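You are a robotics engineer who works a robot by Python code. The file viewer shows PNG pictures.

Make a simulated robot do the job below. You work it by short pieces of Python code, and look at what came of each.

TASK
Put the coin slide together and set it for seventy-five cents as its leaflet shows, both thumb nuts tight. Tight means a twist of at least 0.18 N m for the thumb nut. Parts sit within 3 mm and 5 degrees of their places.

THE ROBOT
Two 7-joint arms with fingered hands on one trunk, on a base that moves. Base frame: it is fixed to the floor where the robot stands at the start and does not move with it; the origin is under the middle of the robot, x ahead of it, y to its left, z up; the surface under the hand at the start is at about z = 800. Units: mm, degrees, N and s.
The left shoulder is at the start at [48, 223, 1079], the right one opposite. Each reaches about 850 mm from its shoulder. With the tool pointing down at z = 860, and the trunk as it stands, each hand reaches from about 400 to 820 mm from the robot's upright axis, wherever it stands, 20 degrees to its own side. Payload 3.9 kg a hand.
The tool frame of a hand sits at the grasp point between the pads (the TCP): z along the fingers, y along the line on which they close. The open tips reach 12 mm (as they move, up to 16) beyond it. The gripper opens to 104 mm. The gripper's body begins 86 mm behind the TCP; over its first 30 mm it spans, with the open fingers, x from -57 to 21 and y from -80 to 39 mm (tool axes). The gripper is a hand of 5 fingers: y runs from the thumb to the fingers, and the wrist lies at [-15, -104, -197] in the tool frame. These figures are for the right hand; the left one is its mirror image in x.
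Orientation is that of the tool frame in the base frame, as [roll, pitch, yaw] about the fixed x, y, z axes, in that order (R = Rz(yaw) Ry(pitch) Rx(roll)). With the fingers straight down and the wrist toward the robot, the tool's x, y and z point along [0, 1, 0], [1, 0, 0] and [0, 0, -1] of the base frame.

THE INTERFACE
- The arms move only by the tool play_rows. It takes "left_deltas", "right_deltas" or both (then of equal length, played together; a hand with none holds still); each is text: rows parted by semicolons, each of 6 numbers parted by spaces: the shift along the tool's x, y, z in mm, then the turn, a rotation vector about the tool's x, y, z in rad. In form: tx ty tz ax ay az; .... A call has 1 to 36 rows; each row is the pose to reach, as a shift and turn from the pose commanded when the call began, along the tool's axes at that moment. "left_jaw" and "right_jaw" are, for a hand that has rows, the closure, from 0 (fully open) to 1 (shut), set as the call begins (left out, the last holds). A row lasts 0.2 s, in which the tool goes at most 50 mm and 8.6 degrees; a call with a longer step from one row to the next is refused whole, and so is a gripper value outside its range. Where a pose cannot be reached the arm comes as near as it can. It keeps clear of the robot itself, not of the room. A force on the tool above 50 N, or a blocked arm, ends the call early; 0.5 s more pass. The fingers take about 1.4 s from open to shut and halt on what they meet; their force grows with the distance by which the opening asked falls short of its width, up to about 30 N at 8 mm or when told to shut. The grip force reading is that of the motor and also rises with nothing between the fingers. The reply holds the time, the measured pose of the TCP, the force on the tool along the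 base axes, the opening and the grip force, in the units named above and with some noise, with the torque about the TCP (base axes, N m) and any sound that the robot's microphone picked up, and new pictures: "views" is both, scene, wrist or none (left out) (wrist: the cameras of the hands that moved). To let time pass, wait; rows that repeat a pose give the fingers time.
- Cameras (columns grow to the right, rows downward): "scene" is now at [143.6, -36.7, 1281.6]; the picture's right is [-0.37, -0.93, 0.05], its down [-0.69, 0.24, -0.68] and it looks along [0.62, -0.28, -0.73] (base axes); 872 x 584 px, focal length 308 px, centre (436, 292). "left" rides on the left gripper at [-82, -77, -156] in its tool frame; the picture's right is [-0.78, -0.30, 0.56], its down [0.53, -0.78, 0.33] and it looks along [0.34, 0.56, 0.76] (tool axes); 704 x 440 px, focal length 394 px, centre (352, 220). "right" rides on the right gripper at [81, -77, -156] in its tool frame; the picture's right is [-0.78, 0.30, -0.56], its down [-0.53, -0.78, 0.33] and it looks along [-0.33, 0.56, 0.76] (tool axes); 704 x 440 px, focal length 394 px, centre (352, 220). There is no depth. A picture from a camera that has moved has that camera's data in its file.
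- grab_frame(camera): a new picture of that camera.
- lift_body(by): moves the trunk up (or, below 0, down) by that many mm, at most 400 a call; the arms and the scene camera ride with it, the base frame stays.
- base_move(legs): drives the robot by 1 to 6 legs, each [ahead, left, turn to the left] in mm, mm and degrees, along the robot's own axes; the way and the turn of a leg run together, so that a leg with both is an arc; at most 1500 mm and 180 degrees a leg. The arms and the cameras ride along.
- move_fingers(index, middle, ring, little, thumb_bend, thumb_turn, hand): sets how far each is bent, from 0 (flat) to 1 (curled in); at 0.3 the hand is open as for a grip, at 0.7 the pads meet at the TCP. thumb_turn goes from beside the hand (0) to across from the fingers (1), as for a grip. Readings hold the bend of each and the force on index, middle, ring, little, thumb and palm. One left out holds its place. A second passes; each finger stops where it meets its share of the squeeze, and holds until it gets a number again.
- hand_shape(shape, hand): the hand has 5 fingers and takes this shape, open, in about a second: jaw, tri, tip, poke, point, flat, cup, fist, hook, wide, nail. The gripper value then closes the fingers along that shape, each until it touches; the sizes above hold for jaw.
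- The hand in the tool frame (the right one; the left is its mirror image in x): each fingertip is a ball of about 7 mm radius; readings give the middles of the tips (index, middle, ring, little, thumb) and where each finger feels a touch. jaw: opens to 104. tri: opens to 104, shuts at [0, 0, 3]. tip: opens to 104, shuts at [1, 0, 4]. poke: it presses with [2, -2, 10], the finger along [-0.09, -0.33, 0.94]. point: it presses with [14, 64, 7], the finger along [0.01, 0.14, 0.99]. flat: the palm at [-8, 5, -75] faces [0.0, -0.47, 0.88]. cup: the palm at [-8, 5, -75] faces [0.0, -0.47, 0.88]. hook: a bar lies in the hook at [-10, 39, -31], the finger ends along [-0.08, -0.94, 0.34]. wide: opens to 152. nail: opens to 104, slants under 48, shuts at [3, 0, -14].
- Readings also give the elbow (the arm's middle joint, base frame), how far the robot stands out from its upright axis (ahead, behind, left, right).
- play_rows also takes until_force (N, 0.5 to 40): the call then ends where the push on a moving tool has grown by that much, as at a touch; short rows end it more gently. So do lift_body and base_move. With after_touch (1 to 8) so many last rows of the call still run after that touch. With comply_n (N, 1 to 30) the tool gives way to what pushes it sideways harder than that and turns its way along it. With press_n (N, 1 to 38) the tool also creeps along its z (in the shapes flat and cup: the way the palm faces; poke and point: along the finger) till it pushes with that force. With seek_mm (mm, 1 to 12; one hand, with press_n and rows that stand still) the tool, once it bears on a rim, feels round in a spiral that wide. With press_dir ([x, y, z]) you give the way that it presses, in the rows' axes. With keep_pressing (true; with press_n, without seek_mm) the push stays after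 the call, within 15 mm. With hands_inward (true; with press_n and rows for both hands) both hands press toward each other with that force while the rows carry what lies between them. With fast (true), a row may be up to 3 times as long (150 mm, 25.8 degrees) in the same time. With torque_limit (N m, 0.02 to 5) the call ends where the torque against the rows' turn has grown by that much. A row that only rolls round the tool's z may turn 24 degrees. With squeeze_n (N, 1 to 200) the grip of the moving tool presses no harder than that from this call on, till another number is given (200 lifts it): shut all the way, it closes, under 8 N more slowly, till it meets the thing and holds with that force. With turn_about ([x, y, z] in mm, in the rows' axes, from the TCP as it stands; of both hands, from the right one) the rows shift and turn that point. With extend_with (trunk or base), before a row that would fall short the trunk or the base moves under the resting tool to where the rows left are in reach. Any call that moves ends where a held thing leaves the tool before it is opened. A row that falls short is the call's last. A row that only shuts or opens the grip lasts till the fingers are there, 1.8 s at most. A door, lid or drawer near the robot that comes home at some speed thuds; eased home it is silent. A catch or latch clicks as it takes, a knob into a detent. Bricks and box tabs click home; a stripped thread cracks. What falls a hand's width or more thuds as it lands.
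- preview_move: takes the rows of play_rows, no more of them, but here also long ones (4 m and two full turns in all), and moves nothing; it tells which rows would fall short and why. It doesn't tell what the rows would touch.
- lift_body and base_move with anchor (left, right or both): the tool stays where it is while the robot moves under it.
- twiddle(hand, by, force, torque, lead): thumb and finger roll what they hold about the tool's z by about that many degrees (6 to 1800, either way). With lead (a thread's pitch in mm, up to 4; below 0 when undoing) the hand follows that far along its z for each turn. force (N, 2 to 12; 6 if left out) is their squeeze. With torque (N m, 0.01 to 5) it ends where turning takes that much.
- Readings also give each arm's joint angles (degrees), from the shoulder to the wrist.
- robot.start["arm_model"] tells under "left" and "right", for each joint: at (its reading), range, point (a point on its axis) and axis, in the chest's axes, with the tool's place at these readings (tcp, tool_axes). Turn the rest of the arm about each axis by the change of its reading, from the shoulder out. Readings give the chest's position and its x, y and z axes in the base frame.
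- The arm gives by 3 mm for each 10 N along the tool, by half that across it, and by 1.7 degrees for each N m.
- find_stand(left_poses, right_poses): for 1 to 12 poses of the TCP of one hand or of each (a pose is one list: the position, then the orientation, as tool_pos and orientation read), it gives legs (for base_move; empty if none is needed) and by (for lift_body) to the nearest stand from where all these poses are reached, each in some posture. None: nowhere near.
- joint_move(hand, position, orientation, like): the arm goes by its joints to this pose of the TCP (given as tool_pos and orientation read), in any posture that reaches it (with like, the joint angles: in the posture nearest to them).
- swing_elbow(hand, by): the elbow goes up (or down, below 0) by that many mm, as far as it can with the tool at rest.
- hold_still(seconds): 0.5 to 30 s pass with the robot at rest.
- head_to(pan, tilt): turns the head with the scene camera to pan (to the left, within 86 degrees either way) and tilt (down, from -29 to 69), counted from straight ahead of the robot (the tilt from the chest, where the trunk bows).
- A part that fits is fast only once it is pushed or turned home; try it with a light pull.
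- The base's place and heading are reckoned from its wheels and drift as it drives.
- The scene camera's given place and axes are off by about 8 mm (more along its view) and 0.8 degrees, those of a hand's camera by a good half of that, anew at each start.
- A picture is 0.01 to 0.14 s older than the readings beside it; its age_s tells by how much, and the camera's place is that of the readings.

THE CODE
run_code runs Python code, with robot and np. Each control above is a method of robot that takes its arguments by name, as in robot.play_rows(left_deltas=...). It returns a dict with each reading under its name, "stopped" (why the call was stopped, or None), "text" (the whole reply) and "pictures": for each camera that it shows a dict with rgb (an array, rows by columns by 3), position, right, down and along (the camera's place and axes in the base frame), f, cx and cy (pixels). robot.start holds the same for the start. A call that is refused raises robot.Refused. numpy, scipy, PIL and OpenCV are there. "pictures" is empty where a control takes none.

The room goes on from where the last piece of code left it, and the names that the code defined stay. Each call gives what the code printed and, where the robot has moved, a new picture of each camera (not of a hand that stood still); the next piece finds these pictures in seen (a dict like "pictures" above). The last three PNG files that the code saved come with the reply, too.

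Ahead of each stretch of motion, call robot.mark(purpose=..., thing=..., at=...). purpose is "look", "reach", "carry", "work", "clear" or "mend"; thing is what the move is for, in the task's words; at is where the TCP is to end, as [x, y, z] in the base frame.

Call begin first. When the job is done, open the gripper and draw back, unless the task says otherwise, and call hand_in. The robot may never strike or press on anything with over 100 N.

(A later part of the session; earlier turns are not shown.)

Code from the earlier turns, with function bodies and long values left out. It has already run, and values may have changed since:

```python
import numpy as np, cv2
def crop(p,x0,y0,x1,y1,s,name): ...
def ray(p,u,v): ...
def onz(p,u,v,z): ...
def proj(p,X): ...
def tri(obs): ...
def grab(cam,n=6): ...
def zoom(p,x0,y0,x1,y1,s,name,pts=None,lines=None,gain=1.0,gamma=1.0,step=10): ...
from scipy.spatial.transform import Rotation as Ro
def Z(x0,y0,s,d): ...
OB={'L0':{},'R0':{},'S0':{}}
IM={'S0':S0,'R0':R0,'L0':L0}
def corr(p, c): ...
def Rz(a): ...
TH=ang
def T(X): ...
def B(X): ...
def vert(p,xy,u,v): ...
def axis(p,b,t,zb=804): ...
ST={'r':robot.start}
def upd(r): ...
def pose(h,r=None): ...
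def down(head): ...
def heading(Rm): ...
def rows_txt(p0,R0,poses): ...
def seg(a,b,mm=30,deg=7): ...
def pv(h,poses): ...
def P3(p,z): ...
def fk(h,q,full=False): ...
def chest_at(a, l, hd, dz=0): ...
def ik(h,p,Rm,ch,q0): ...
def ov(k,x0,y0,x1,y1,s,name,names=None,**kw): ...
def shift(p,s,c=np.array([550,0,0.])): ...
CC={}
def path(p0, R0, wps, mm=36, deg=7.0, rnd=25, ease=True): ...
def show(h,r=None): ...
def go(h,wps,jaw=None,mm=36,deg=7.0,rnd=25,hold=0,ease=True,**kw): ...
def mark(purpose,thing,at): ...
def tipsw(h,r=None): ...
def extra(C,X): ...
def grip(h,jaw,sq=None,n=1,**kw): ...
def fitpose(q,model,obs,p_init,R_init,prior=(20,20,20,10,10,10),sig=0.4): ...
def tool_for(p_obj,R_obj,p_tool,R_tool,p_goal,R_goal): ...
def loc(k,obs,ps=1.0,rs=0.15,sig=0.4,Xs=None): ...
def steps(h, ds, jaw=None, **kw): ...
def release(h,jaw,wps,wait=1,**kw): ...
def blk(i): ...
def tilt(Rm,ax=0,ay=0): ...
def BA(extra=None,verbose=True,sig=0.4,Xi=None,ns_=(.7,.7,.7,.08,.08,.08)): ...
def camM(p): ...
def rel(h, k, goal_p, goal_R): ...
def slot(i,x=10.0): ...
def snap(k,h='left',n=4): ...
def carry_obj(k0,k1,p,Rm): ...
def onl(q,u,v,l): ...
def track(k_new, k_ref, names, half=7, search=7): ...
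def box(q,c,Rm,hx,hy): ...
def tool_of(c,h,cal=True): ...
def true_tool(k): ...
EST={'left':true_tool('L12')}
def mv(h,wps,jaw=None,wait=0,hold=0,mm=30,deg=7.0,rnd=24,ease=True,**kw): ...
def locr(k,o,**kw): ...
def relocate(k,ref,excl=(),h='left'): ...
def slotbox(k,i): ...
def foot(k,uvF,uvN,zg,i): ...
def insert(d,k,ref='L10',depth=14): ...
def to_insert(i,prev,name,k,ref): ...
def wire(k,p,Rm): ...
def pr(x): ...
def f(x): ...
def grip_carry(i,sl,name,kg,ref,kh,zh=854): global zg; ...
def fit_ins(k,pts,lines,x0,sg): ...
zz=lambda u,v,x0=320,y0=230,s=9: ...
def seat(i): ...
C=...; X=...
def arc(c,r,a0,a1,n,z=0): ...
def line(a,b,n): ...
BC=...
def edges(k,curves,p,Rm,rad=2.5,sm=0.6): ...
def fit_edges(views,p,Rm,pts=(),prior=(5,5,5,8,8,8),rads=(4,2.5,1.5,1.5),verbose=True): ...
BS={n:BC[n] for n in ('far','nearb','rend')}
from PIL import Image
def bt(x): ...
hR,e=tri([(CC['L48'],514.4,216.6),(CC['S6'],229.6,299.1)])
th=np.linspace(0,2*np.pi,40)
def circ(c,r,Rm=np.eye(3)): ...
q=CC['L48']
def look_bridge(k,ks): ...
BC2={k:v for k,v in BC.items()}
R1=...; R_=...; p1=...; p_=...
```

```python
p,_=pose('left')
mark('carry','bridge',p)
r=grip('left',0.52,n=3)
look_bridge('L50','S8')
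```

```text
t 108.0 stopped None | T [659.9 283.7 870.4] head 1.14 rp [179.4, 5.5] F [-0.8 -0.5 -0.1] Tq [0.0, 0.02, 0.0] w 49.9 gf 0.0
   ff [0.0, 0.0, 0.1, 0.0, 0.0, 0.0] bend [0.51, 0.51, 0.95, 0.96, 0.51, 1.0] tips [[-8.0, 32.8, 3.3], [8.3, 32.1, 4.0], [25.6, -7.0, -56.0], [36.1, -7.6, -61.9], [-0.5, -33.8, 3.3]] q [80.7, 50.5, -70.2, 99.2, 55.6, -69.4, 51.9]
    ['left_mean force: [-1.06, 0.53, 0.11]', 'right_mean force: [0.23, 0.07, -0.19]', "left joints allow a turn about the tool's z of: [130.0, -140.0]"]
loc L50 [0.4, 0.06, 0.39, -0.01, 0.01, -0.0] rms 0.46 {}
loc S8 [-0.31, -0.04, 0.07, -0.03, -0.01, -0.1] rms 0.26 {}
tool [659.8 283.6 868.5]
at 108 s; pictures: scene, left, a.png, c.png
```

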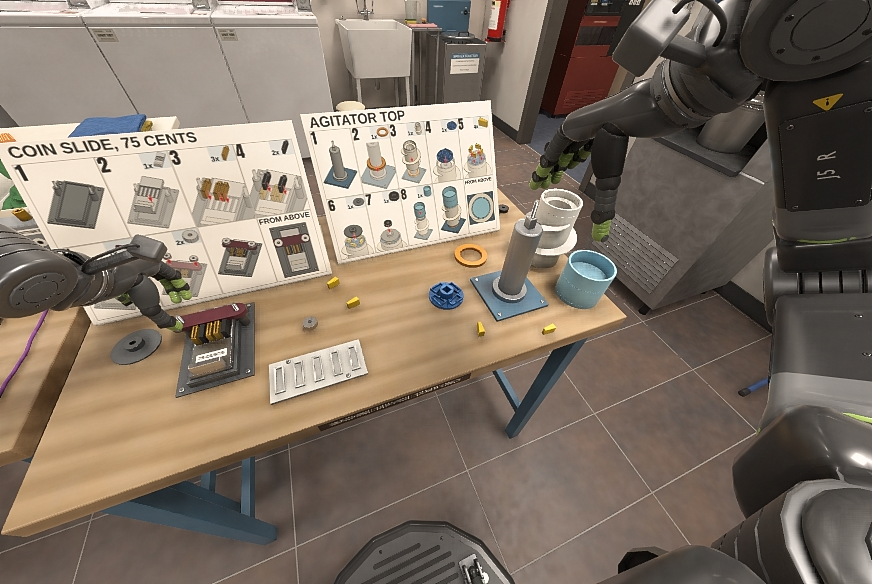

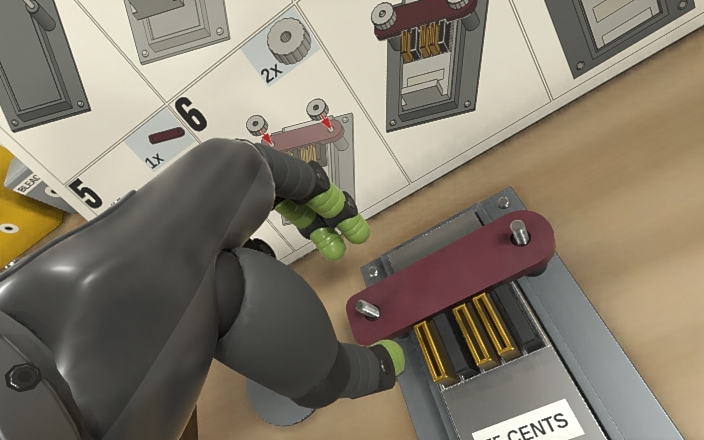

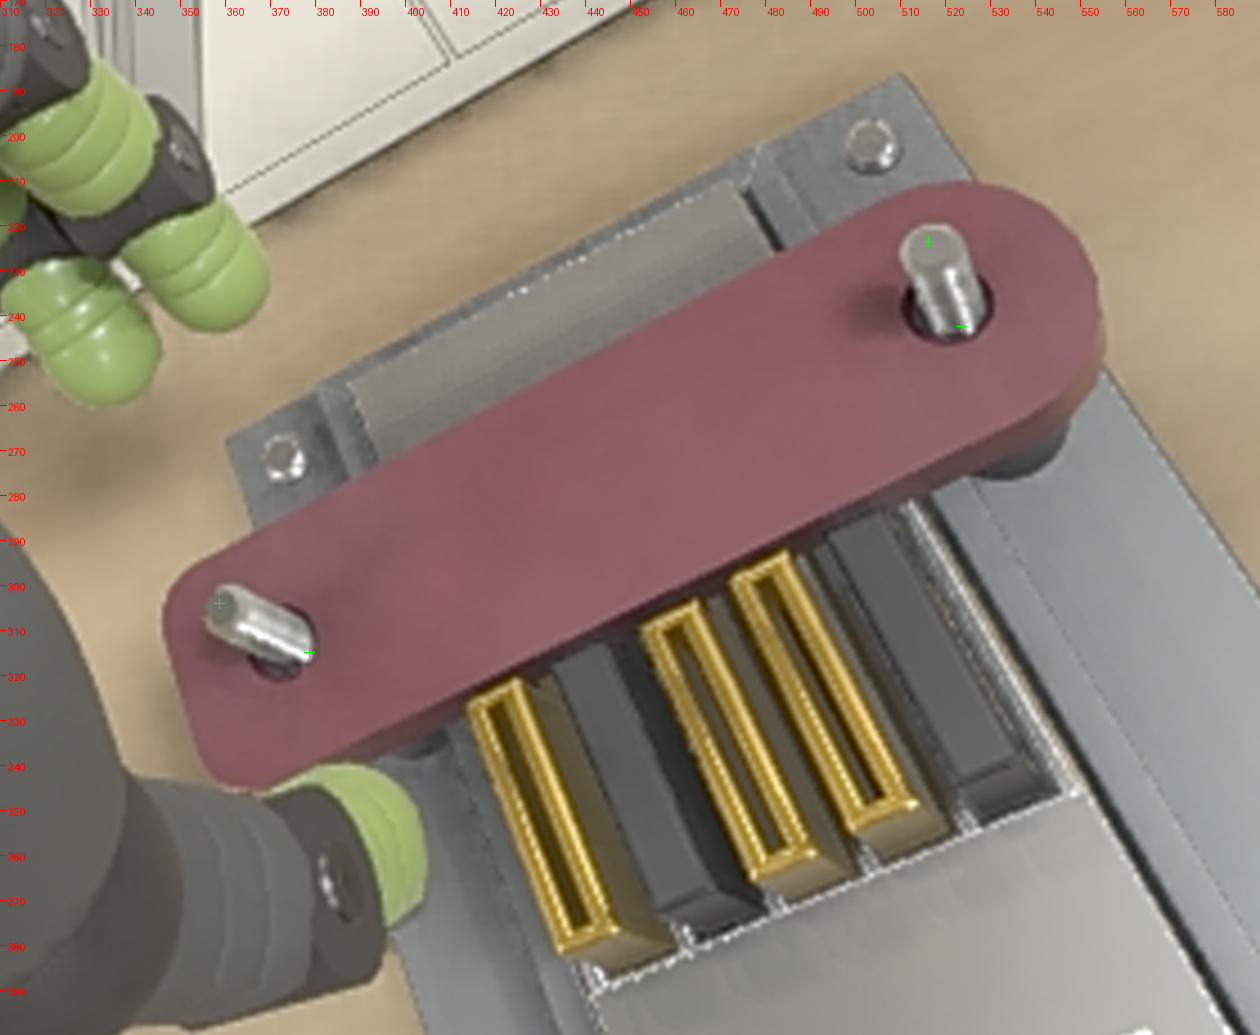

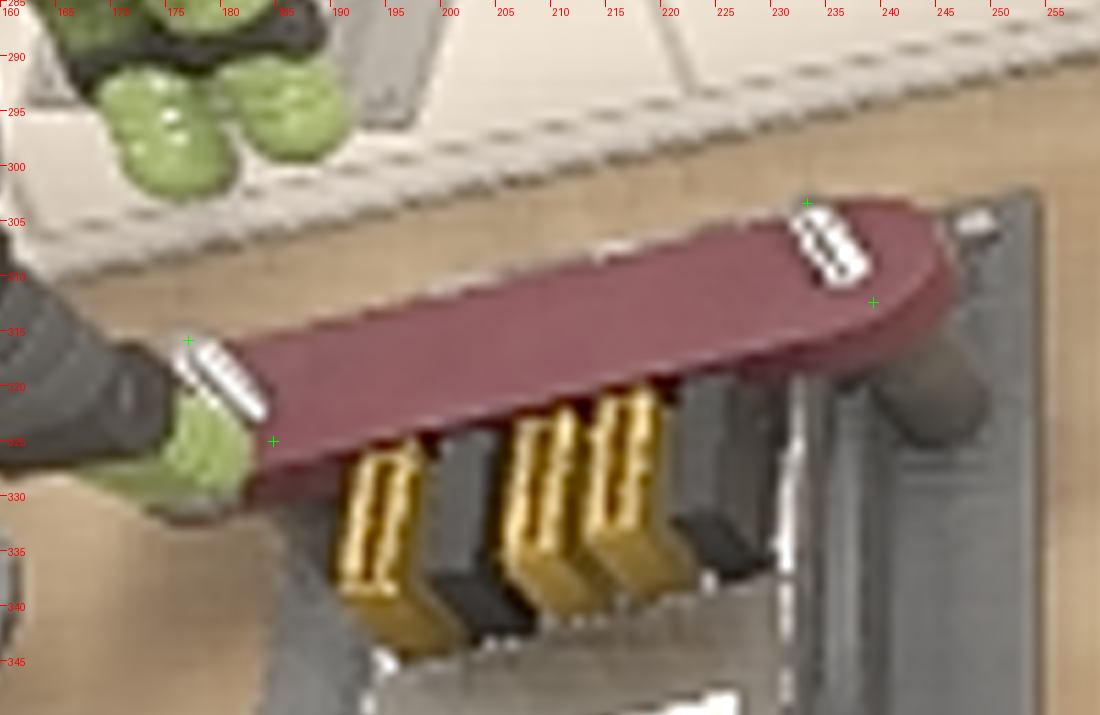

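```python
BC3={k:v for k,v in BC.items() if k in('far','near','rend','lend')}
p_,R_=pr(np.array([658.3,248,843.5,0,0,0.]))
p1,R1=fit_edges([('L50',BC3),('S8',{k:BS[k] for k in ('far','rend')})],p_,R_,rads=(3,2.5,1.5,1.5))
print(T(p1+R1@[0,42,0]).round(1),T(p1+R1@[0,-42,0]).round(1))
q=CC['L50']
ls=[proj(q,p_+c@R_.T) for c in BC.values()]
zoom(IM['L50'],335,200,565,360,6,'a.png',step=10,gamma=0.7,lines=ls)
zoom(IM['L50'],500,210,540,255,16,'b.png',step=5,gamma=0.8)
zoom(IM['L50'],348,290,388,330,16,'c.png',step=5,gamma=0.8)
```

```text
L50 {'far': (0.0, 0.09, 25), 'near': (0.0, 0.11, 25), 'rend': (0.1, 0.09, 12), 'lend': (-0.09, 0.01, 6)}
S8 {'far': (-0.18, 0.23, 25), 'rend': (-0.16, 0.17, 12)}
pose [657.  248.7 845.6] [-1.54, -0.62, 0.01] sd [0.11, 0.14, 0.28, 0.33, 0.52, 0.19]
[657.  290.7 844.4] [657.  206.7 846.7]
at 108 s; pictures: a.png, b.png, c.png
```

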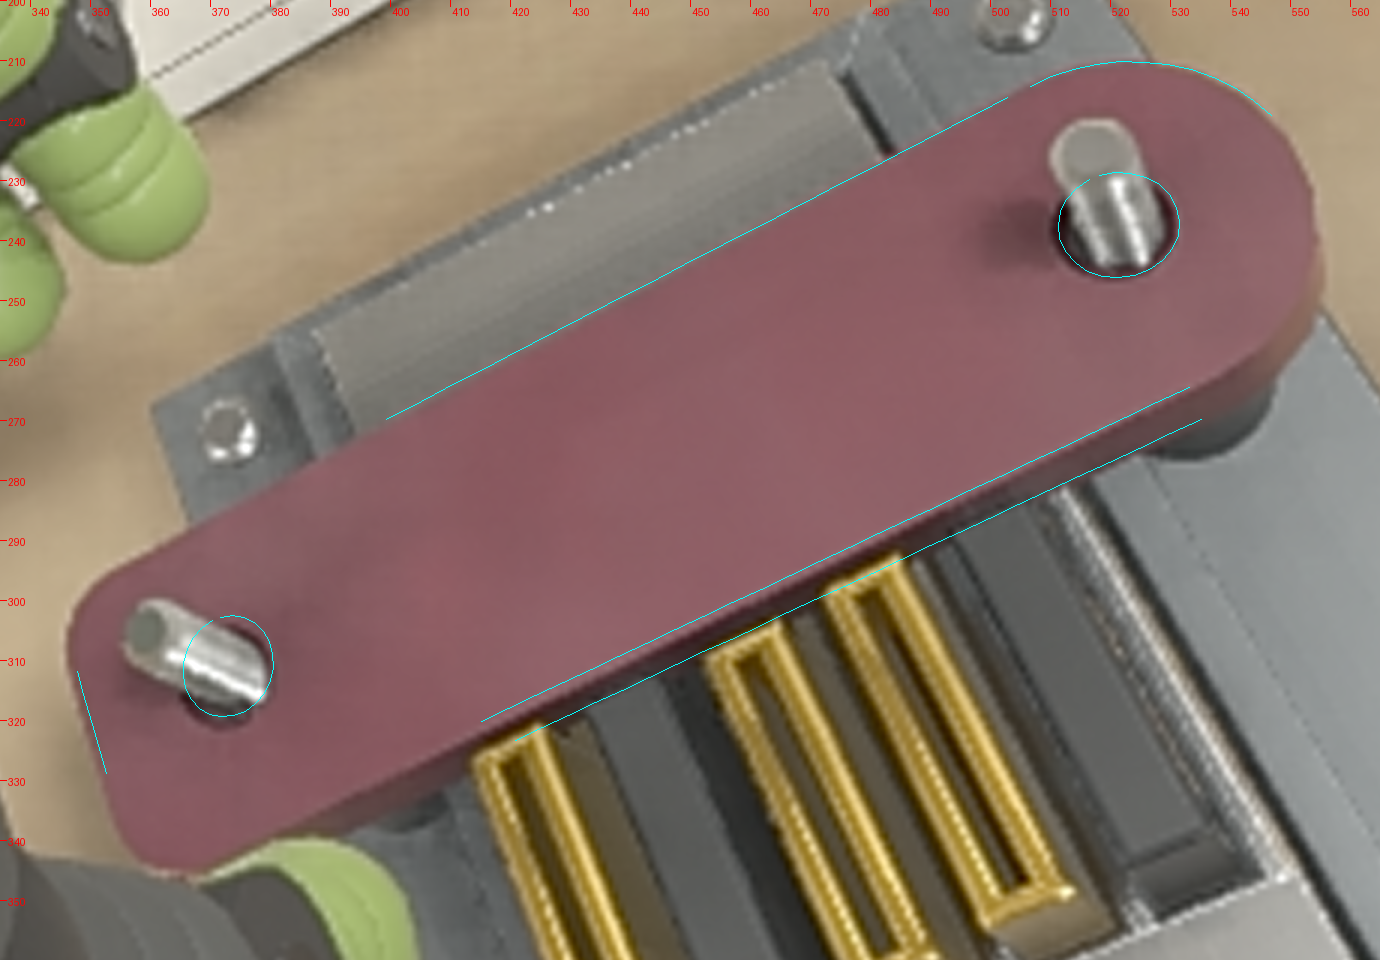

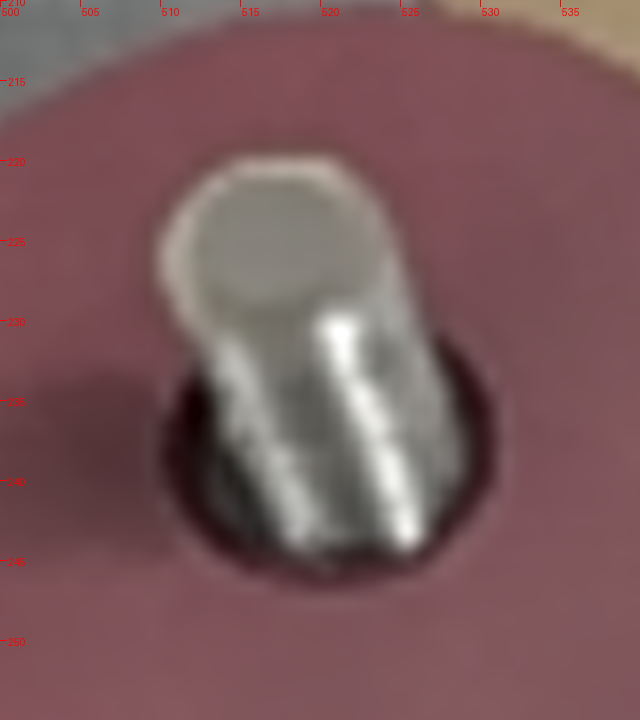

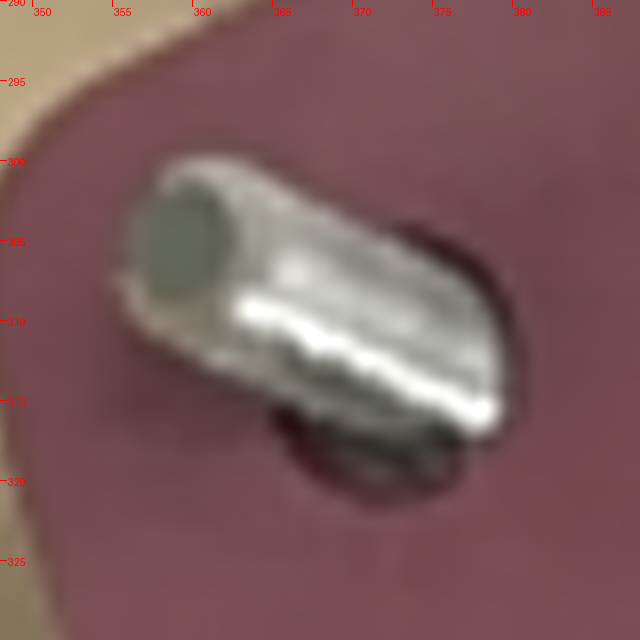

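```python
for z in (858,859,860): print(z,T(onz(CC['L50'],359.0,305.2,z)).round(1),T(onz(CC['L50'],517,225.2,z)).round(1))
c=[]
for k in CC:
    if k[0] in 'LR':
        uv=proj(CC[k],X['nut1']);d=(X['nut1']-CC[k]['position'])
        if 20<uv[0]<684 and 20<uv[1]<420 and d@CC[k]['along']>0: c.append((np.linalg.norm(d),k,uv,np.degrees(np.arccos(-d[2]/np.linalg.norm(d)))))
c.sort(key=lambda x:x[0])
for x in c: print(round(x[0]),x[1],x[2].round(),round(x[3]))
tiles=[]
for d,k,uv,an in c[:6]+sorted(c,key=lambda x:-x[3])[:2]:
    u,v=int(uv[0]),int(uv[1]);im=np.pad(IM[k]['rgb'],((40,40),(40,40),(0,0)))[v:v+80,u:u+80]
    tiles.append(cv2.resize(np.float32(im),(400,400),interpolation=cv2.INTER_CUBIC))
Image.fromarray(np.clip(np.vstack([np.hstack(tiles[:4]),np.hstack(tiles[4:8])]),0,255).astype(np.uint8)).save('a.png')
zoom(IM['L47'],260,20,340,100,10,'b.png')
```

```text
858 [658.5 290.8 858. ] [658.6 205.8 858. ]
859 [658.1 290.4 859. ] [658.1 205.8 859. ]
860 [657.7 290.  860. ] [657.7 205.9 860. ]
208 L40 [671. 192.] 28
209 L39 [669. 191.] 28
209 L38 [668. 197.] 27
213 L37 [668. 198.] 27
214 L36 [667. 198.] 26
258 L9 [404. 108.] 50
261 L14 [363. 137.] 51
261 L15 [366. 139.] 50
261 L16 [365. 139.] 50
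268 L8 [413. 125.] 47
268 L20 [331. 166.] 51
268 L21 [331. 166.] 51
270 L13 [376. 151.] 48
278 L19 [342. 176.] 49
279 L27 [297. 191.] 53
280 L26 [298. 192.] 53
285 L28 [307. 199.] 51
287 L25 [310. 196.] 51
293 L34 [269. 213.] 55
298 L33 [278. 222.] 53
300 L6 [314. 110.] 55
303 L5 [321. 113.] 54
329 L4 [348. 140.] 48
330 L7 [392. 148.] 42
403 L2 [169. 302.] 59
452 L1 [444. 315.] 23
464 L0 [599. 172.] 26
515 R0 [181. 127.] 34
at 108 s; pictures: a.png, b.png
```

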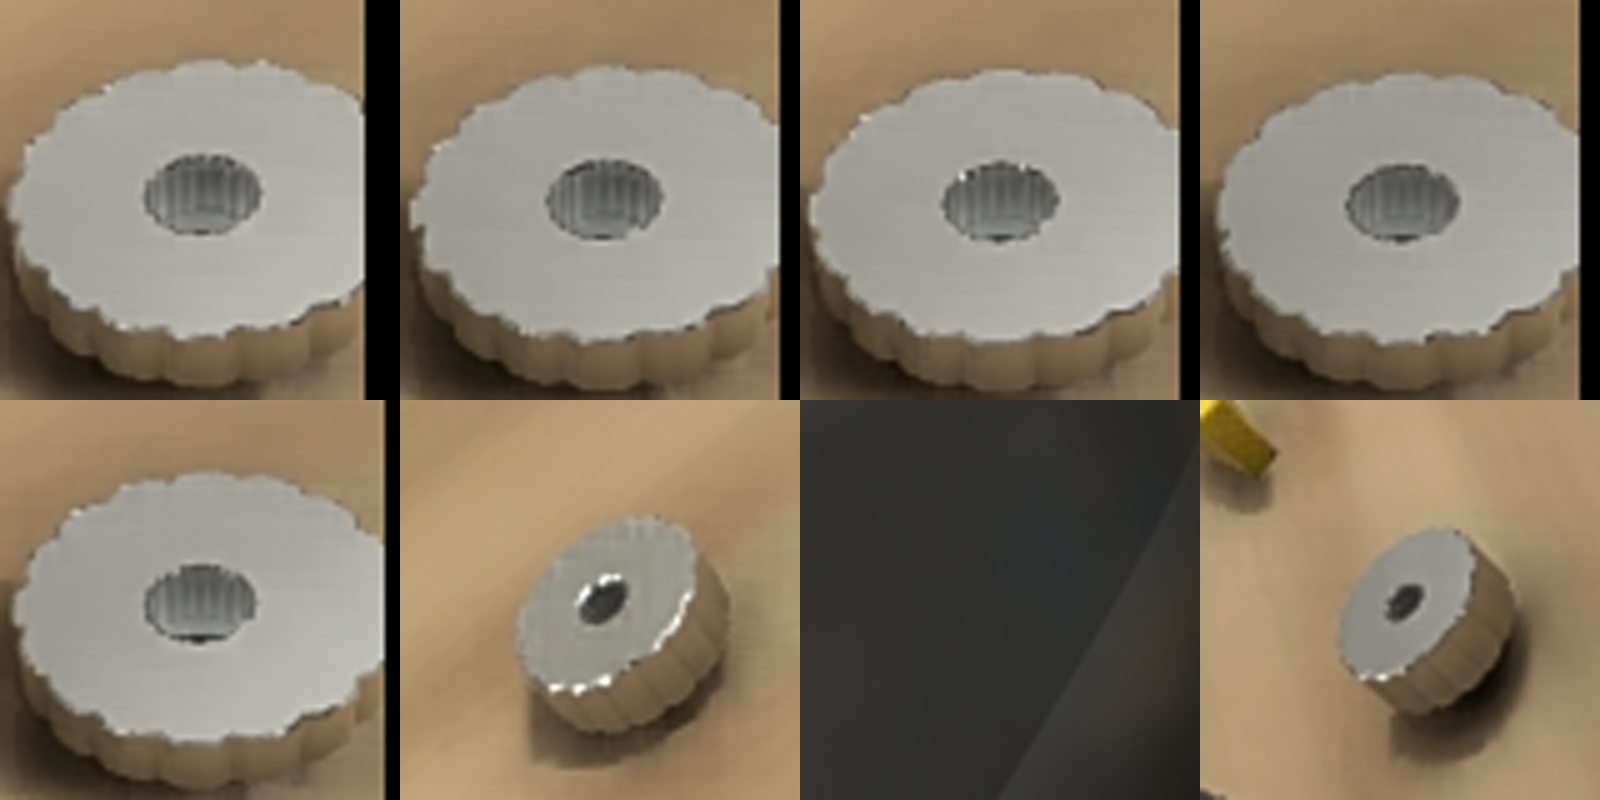

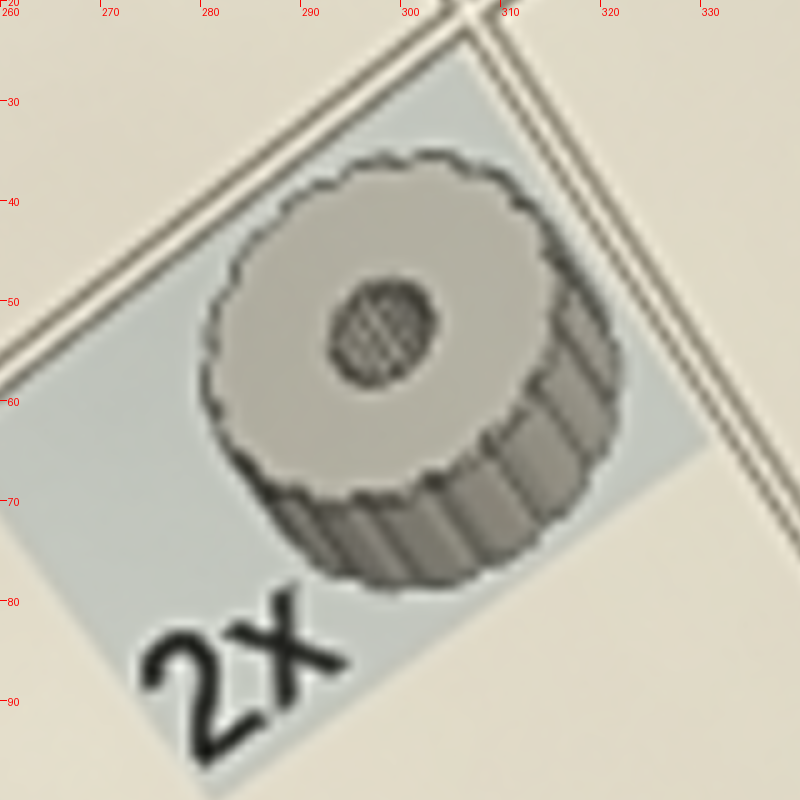

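```python
def nutlines(q,c,Rm=np.eye(3),r=13,h=10,rh=3.7):
    return [proj(q,circ(c,r,Rm)),proj(q,circ(c,rh,Rm)),proj(q,circ(c-Rm[:,2]*h,r,Rm))]
for k,f in (('L36','a.png'),('L9','b.png'),('L14','c.png')):
    q=CC[k];u,v=proj(q,X['nut1']).astype(int)
    zoom(IM[k],u-45,v-35,min(u+45,704),v+45,10,f,lines=nutlines(q,X['nut1']),gamma=0.7)
```

```text
at 108 s; pictures: a.png, b.png, c.png
```

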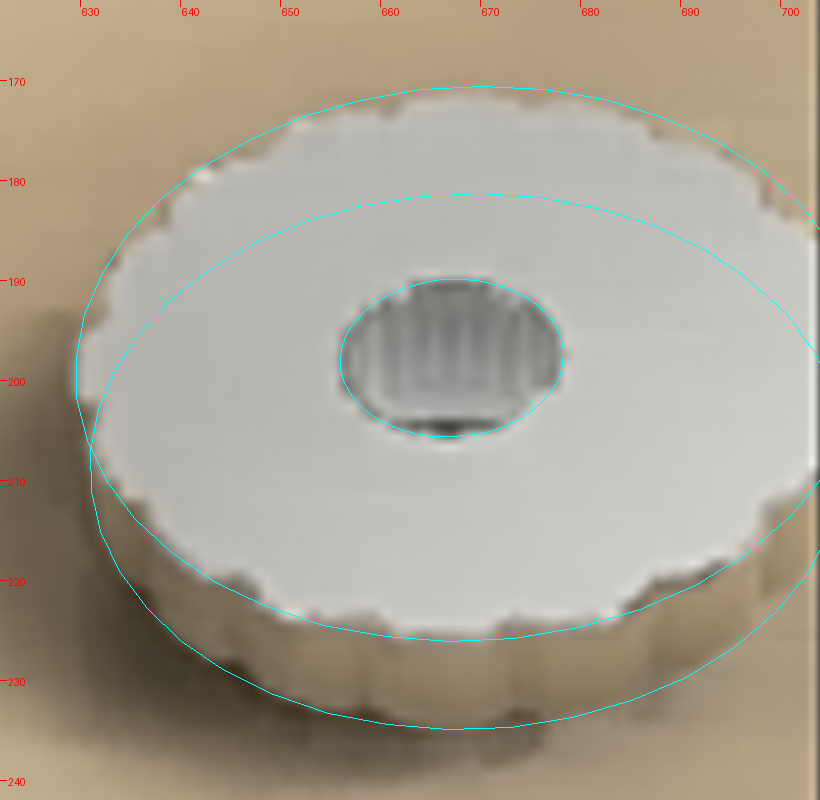

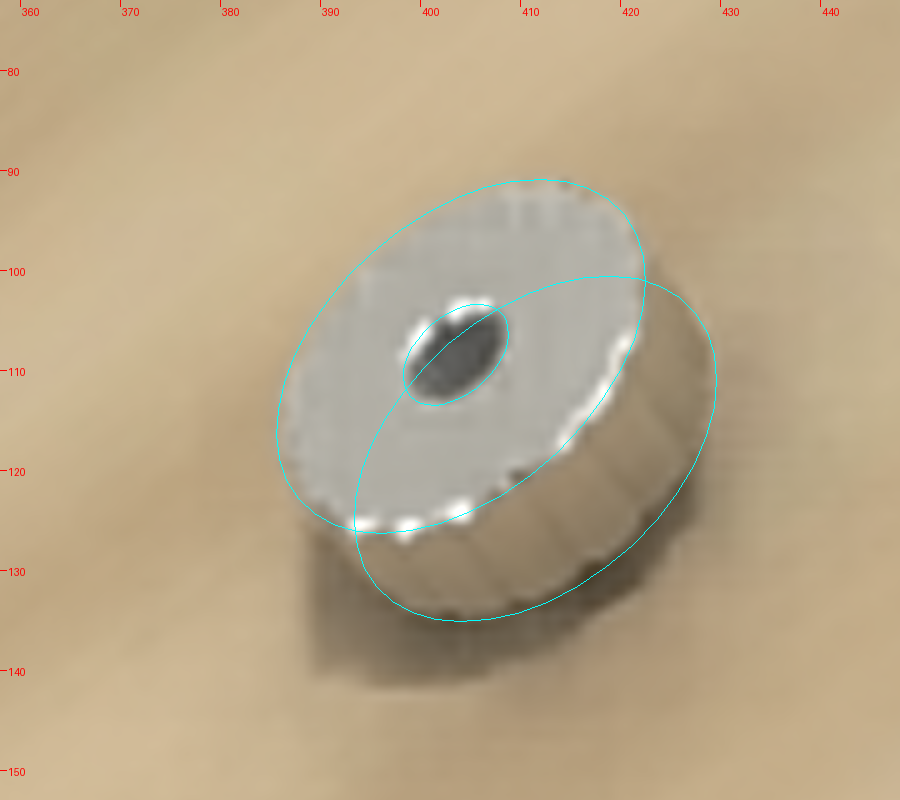

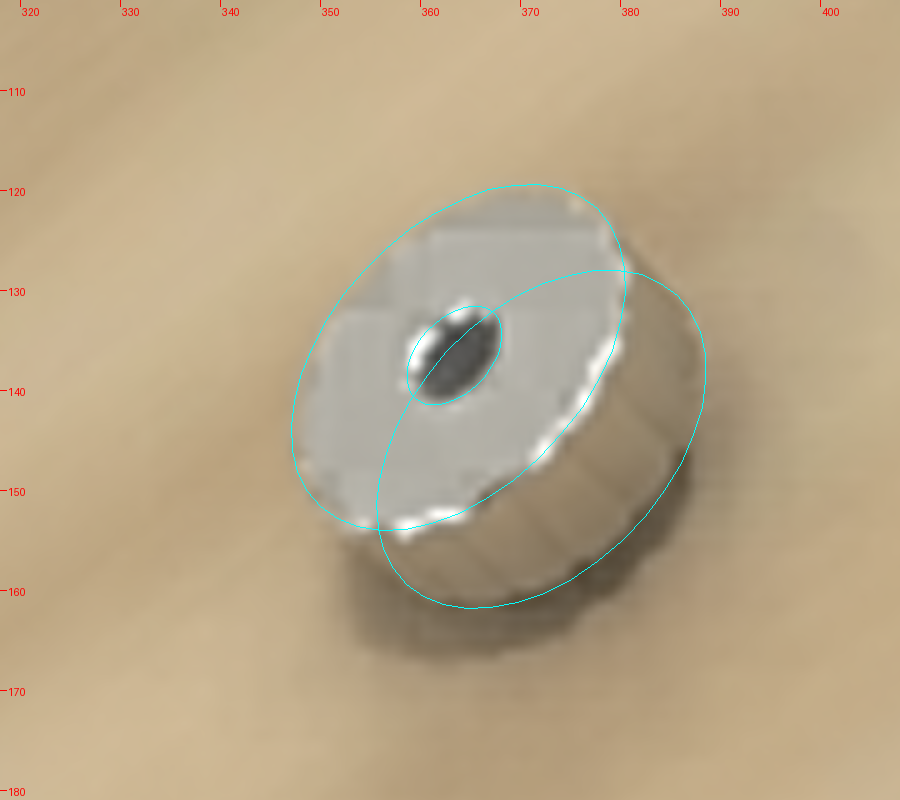

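```python
pt,Rt=true_tool('L50');EST['left']=(pt,pose('left')[1])
Rn=down(TH+0)
g=B([613.6,93.7,813.7])
wps=[(B([655,262,888]),tilt(Rn,0,0)),(B([622,130,878]),Rn),(g+[0,0,38],Rn)]
wps[0]=(wps[0][0],Ro.from_rotvec(0.3*Ro.from_matrix(Rn@EST['left'][1].T).as_rotvec()).as_matrix()@EST['left'][1])
print(pv('left',wps+[(g,Rn)]))
mark('reach','thumb nut',g)
r=mv('left',wps,mm=34,rnd=30)
r=upd(robot.hand_shape(shape='tip',hand='left'));show('left')
snap('L51','left',6)
o=track('L51','L36',['hFL','hs1','nut1']);o.update(track('L51','L8',[n for n in OB['L8'] if n in('hFL','hFR','hs1','hs2','hNL','hNR')]))
print(o)
q=corr(IM['L51'],C['left'])
zoom(IM['L51'],270,190,500,400,5,'a.png',lines=nutlines(q,X['nut1']))
```

```text
every row is in reach
left fingertips at the last pose, as now bent (base frame): [[624.0, -189.0, 810.0], [630.0, -174.0, 810.0], [602.0, -143.0, 870.0], [606.0, -132.0, 876.0], [567.0, -154.0, 811.0]]
t 110.7 stopped None | T [614.8  92.1 852.1] head -0.01 rp [-179.8, 0.4] F [0.3 0.7 0. ] Tq [-0.07, 0.04, 0.0] w 50.3 gf 0.1
   ff [0.1, 0.0, 0.0, 0.0, 0.0, 0.0] bend [0.51, 0.51, 0.95, 0.96, 0.51, 1.0] tips [[-8.0, 32.8, 3.3], [8.3, 32.1, 4.0], [25.6, -7.0, -56.0], [36.1, -7.6, -61.9], [-0.5, -33.8, 3.3]] q [83.3, 24.5, -78.1, 102.0, 43.2, -87.8, 73.5]
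    ["left joints allow a turn about the tool's z of: [160.0, -140.0]"]
t 111.6 stopped None | T [615.   92.3 852. ] head -0.01 rp [-179.8, 0.4] F [-0.1 -0.5  0. ] Tq [0.0, 0.01, 0.02] w 99.2 gf 0.0
   ff [0.1, 0.0, 0.1, 0.0, 0.1, 0.0] bend [0.3, 0.92, 0.95, 0.96, 0.33, 1.0] tips [[0.1, 58.2, 1.8], [9.0, -4.1, -44.2], [25.6, -7.0, -56.0], [36.1, -7.6, -61.9], [-0.6, -59.2, 1.8]] q [83.3, 24.5, -78.1, 102.0, 43.2, -87.8, 73.5]
{'hFR': (np.float64(607.7966299308939), np.float64(358.07802925540693))}
at 112 s; pictures: scene, left, a.png
```

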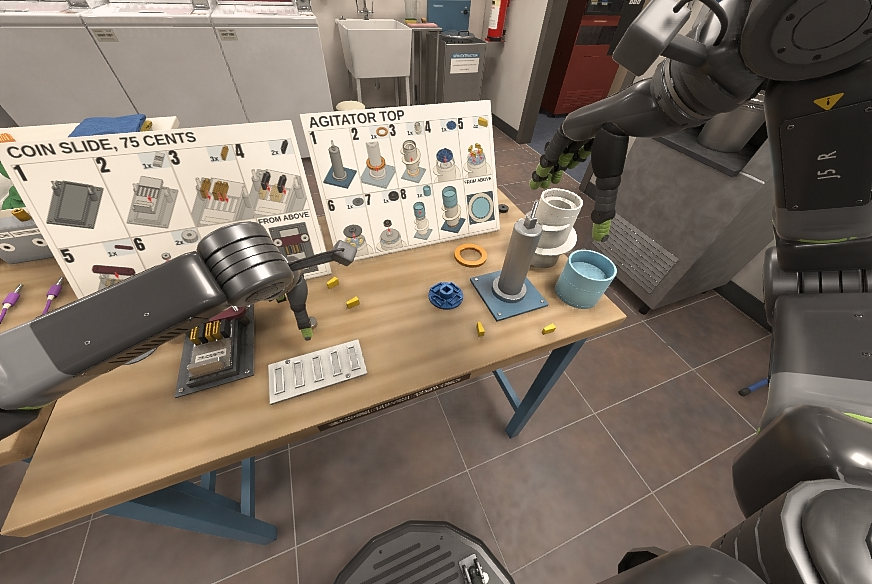

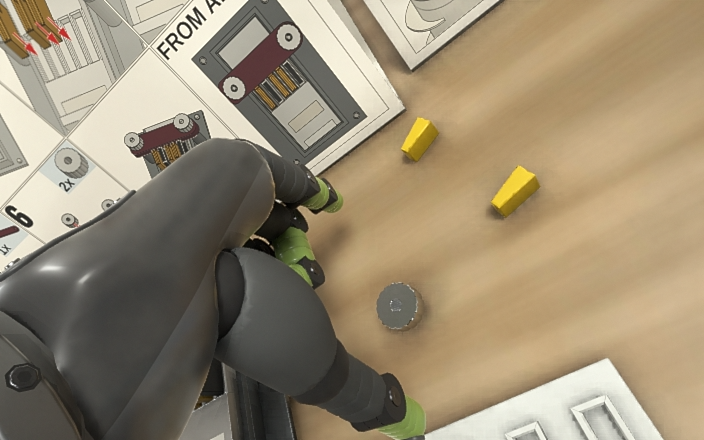

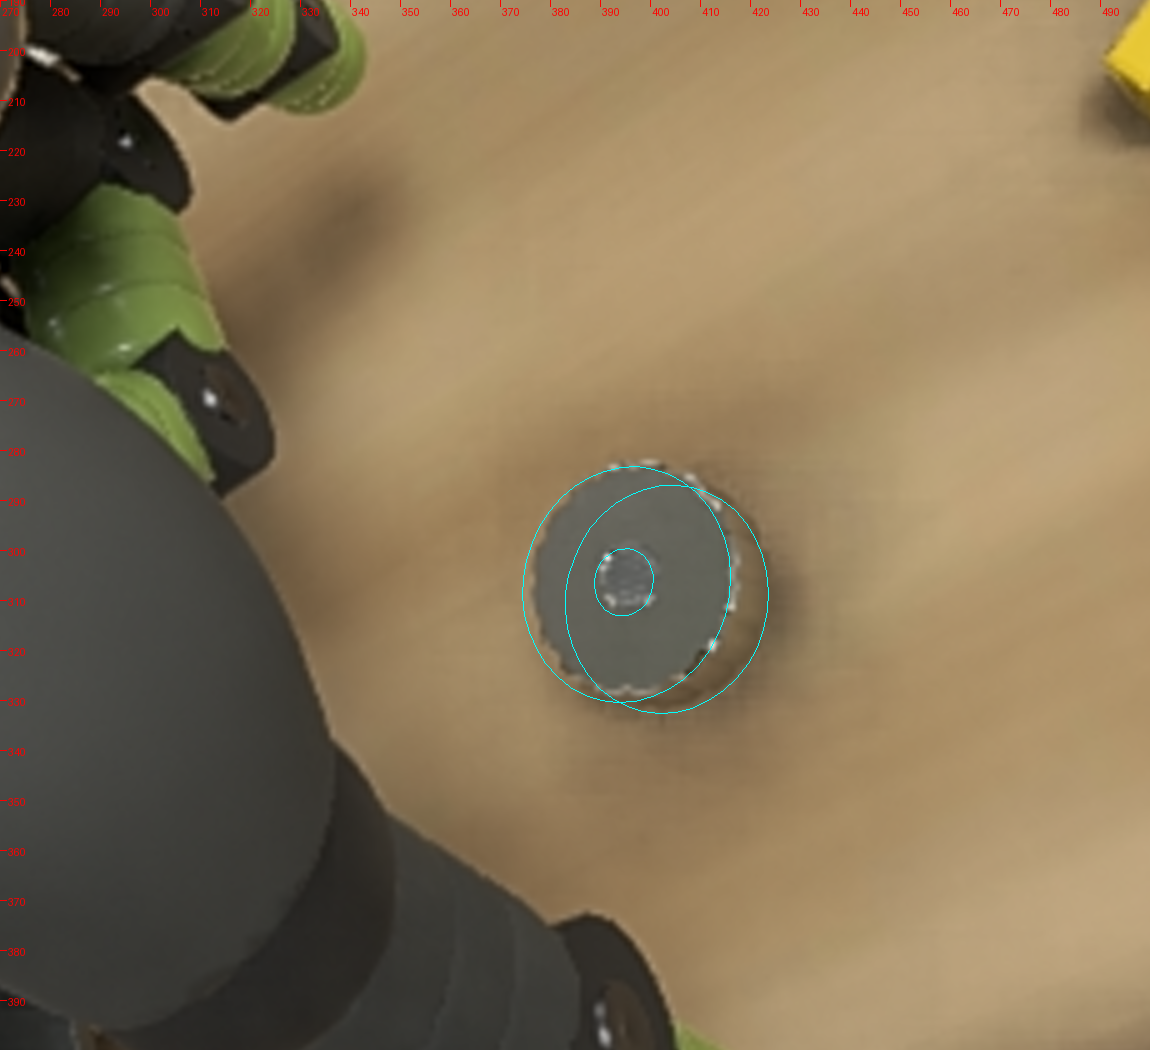

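```python
loc('L51',{'nut1':(396.2,305.2),'hFR':(607.8,358.1)},ps=0.8)
pt,Rt=true_tool('L51');print(T(pt).round(1),np.round(Ro.from_matrix(Rn.T@Rt).as_rotvec(degrees=True),2))
EST['left']=(pt,pose('left')[1])
r=mv('left',[(g+[0,0,0.3],Rn)],jaw=0.60,wait=1,mm=14,hold=1)
snap('L52','left',6)
q=corr(IM['L52'],C['left'])
zoom(IM['L52'],290,230,420,350,9,'a.png',lines=nutlines(q,X['nut1']),gamma=0.7)
```

```text
loc L51 [-0.52, 0.48, 0.08, -0.05, -0.07, 0.03] rms 0.03 {}
[613.7  93.5 852.3] [ 0.3 -0.2 -0.1]
t 114.2 stopped None | T [615.   93.1 815.4] head 0.19 rp [-179.9, -0.2] F [ 0.6 -0.6  0.2] Tq [0.01, 0.02, 0.01] w 42.3 gf 0.0
   ff [0.0, 0.0, 0.1, 0.0, 0.0, 0.0] bend [0.53, 0.93, 0.95, 0.96, 0.54, 1.0] tips [[0.4, 28.7, 4.5], [8.4, -4.1, -46.6], [25.6, -7.0, -56.0], [36.1, -7.6, -61.9], [-0.2, -28.5, 3.2]] q [79.7, 24.4, -80.2, 100.7, 39.1, -84.9, 74.2]
    ["left joints allow a turn about the tool's z of: [160.0, -140.0]"]
at 114 s; pictures: scene, left, a.png
```

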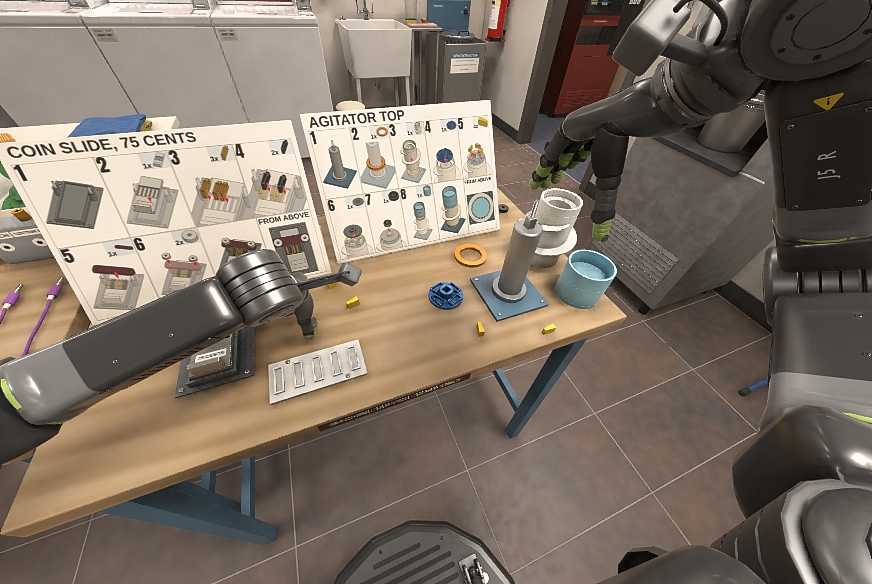

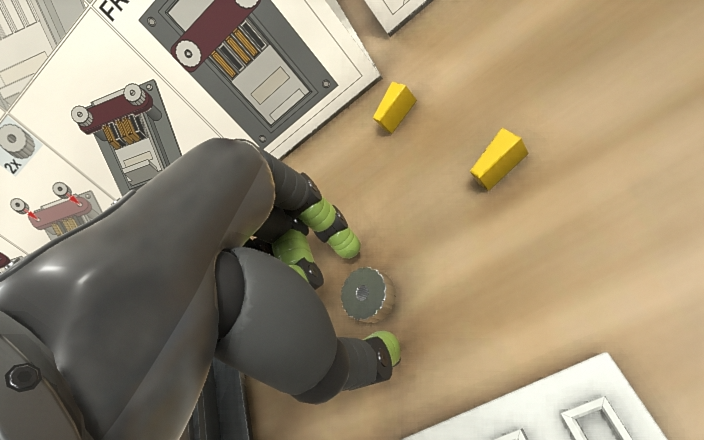

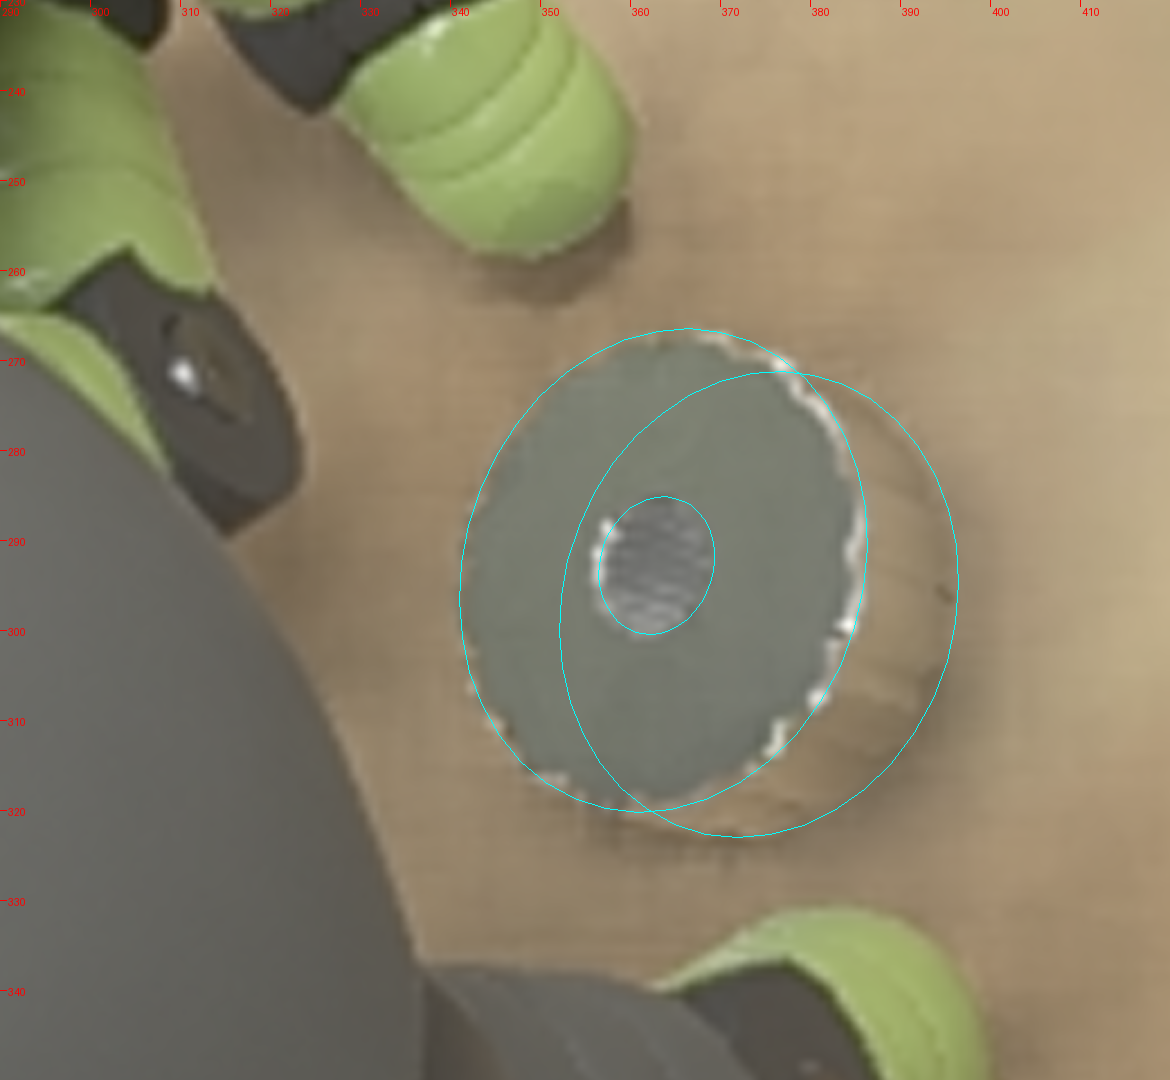

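```python
loc('L52',{'nut1':(362.6,293.0),'hFR':(606.3,353.0)},ps=0.8)
pt,Rt=true_tool('L52');print(T(pt).round(1),'nut in tool',(Rt.T@(X['nut1']-pt)).round(1))
q=CC['L52']
tp=pt+np.array(ST['r']['left_fingertips'])@Rt.T
def ball(q,c,r):
    d=c-q['position'];d/=np.linalg.norm(d);a=np.cross(d,[0,0,1.]);a/=np.linalg.norm(a);b=np.cross(d,a)
    return proj(q,c+r*(np.cos(th)[:,None]*a+np.sin(th)[:,None]*b))
print(T(tp).round(1))
zoom(IM['L52'],320,215,420,375,7,'a.png',lines=nutlines(q,X['nut1'])+[ball(q,tp[0],7),ball(q,tp[4],7.5)],gamma=0.7)
```

```text
loc L52 [0.16, -0.32, 0.25, -0.04, -0.03, -0.15] rms 0.18 {}
[614.7  94.3 815.2] nut in tool [-0.7 -1.1  0.2]
[[643.4  94.8 810.6]
 [610.8 102.5 861.8]
 [607.8 119.6 871.3]
 [607.2 130.1 877.3]
 [586.2  94.1 812.1]]
at 114 s; pictures: a.png
```

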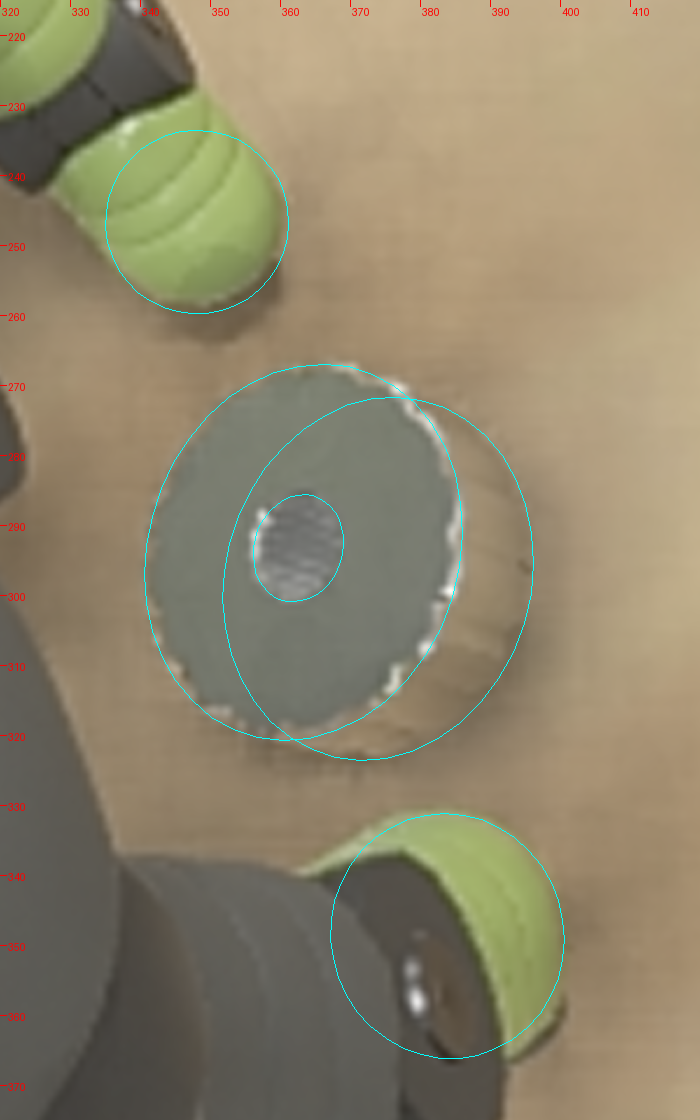

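```python
r=steps('left',[(-0.9,-0.6,-1.7)]*7,jaw=1.0,squeeze_n=6)
snap('L53','left',6)
q=corr(IM['L53'],C['left'])
zoom(IM['L53'],310,225,420,355,9,'a.png',lines=nutlines(q,X['nut1']),gamma=0.7)
```

```text
t 116.1 stopped None | T [613.4  93.3 814.3] head 0.19 rp [-179.9, -0.2] F [-0.1 -0.5 -0.9] Tq [0.01, 0.02, 0.02] w 23.5 gf 6.2
   ff [5.2, 0.1, 0.0, 0.0, 5.2, 0.0] bend [0.61, 0.97, 1.0, 1.0, 0.61, 1.0] tips [[-0.7, 18.2, 4.1], [9.2, -3.1, -53.7], [24.7, -6.7, -61.9], [36.2, -8.1, -66.3], [0.3, -18.2, 2.8]] q [79.5, 24.4, -80.2, 100.9, 38.9, -85.0, 74.4]
    ['left_mean force: [0.09, -0.1, 0.02]', 'left_touch: [[-1.1, 13.0, 4.3], -, -, -, [-0.3, -12.2, 2.9]]', 'right_mean force: [-0.01, 0.15, -0.1]', "left joints allow a turn about the tool's z of: [170.0, -140.0]"]
at 116 s; pictures: scene, left, a.png
```

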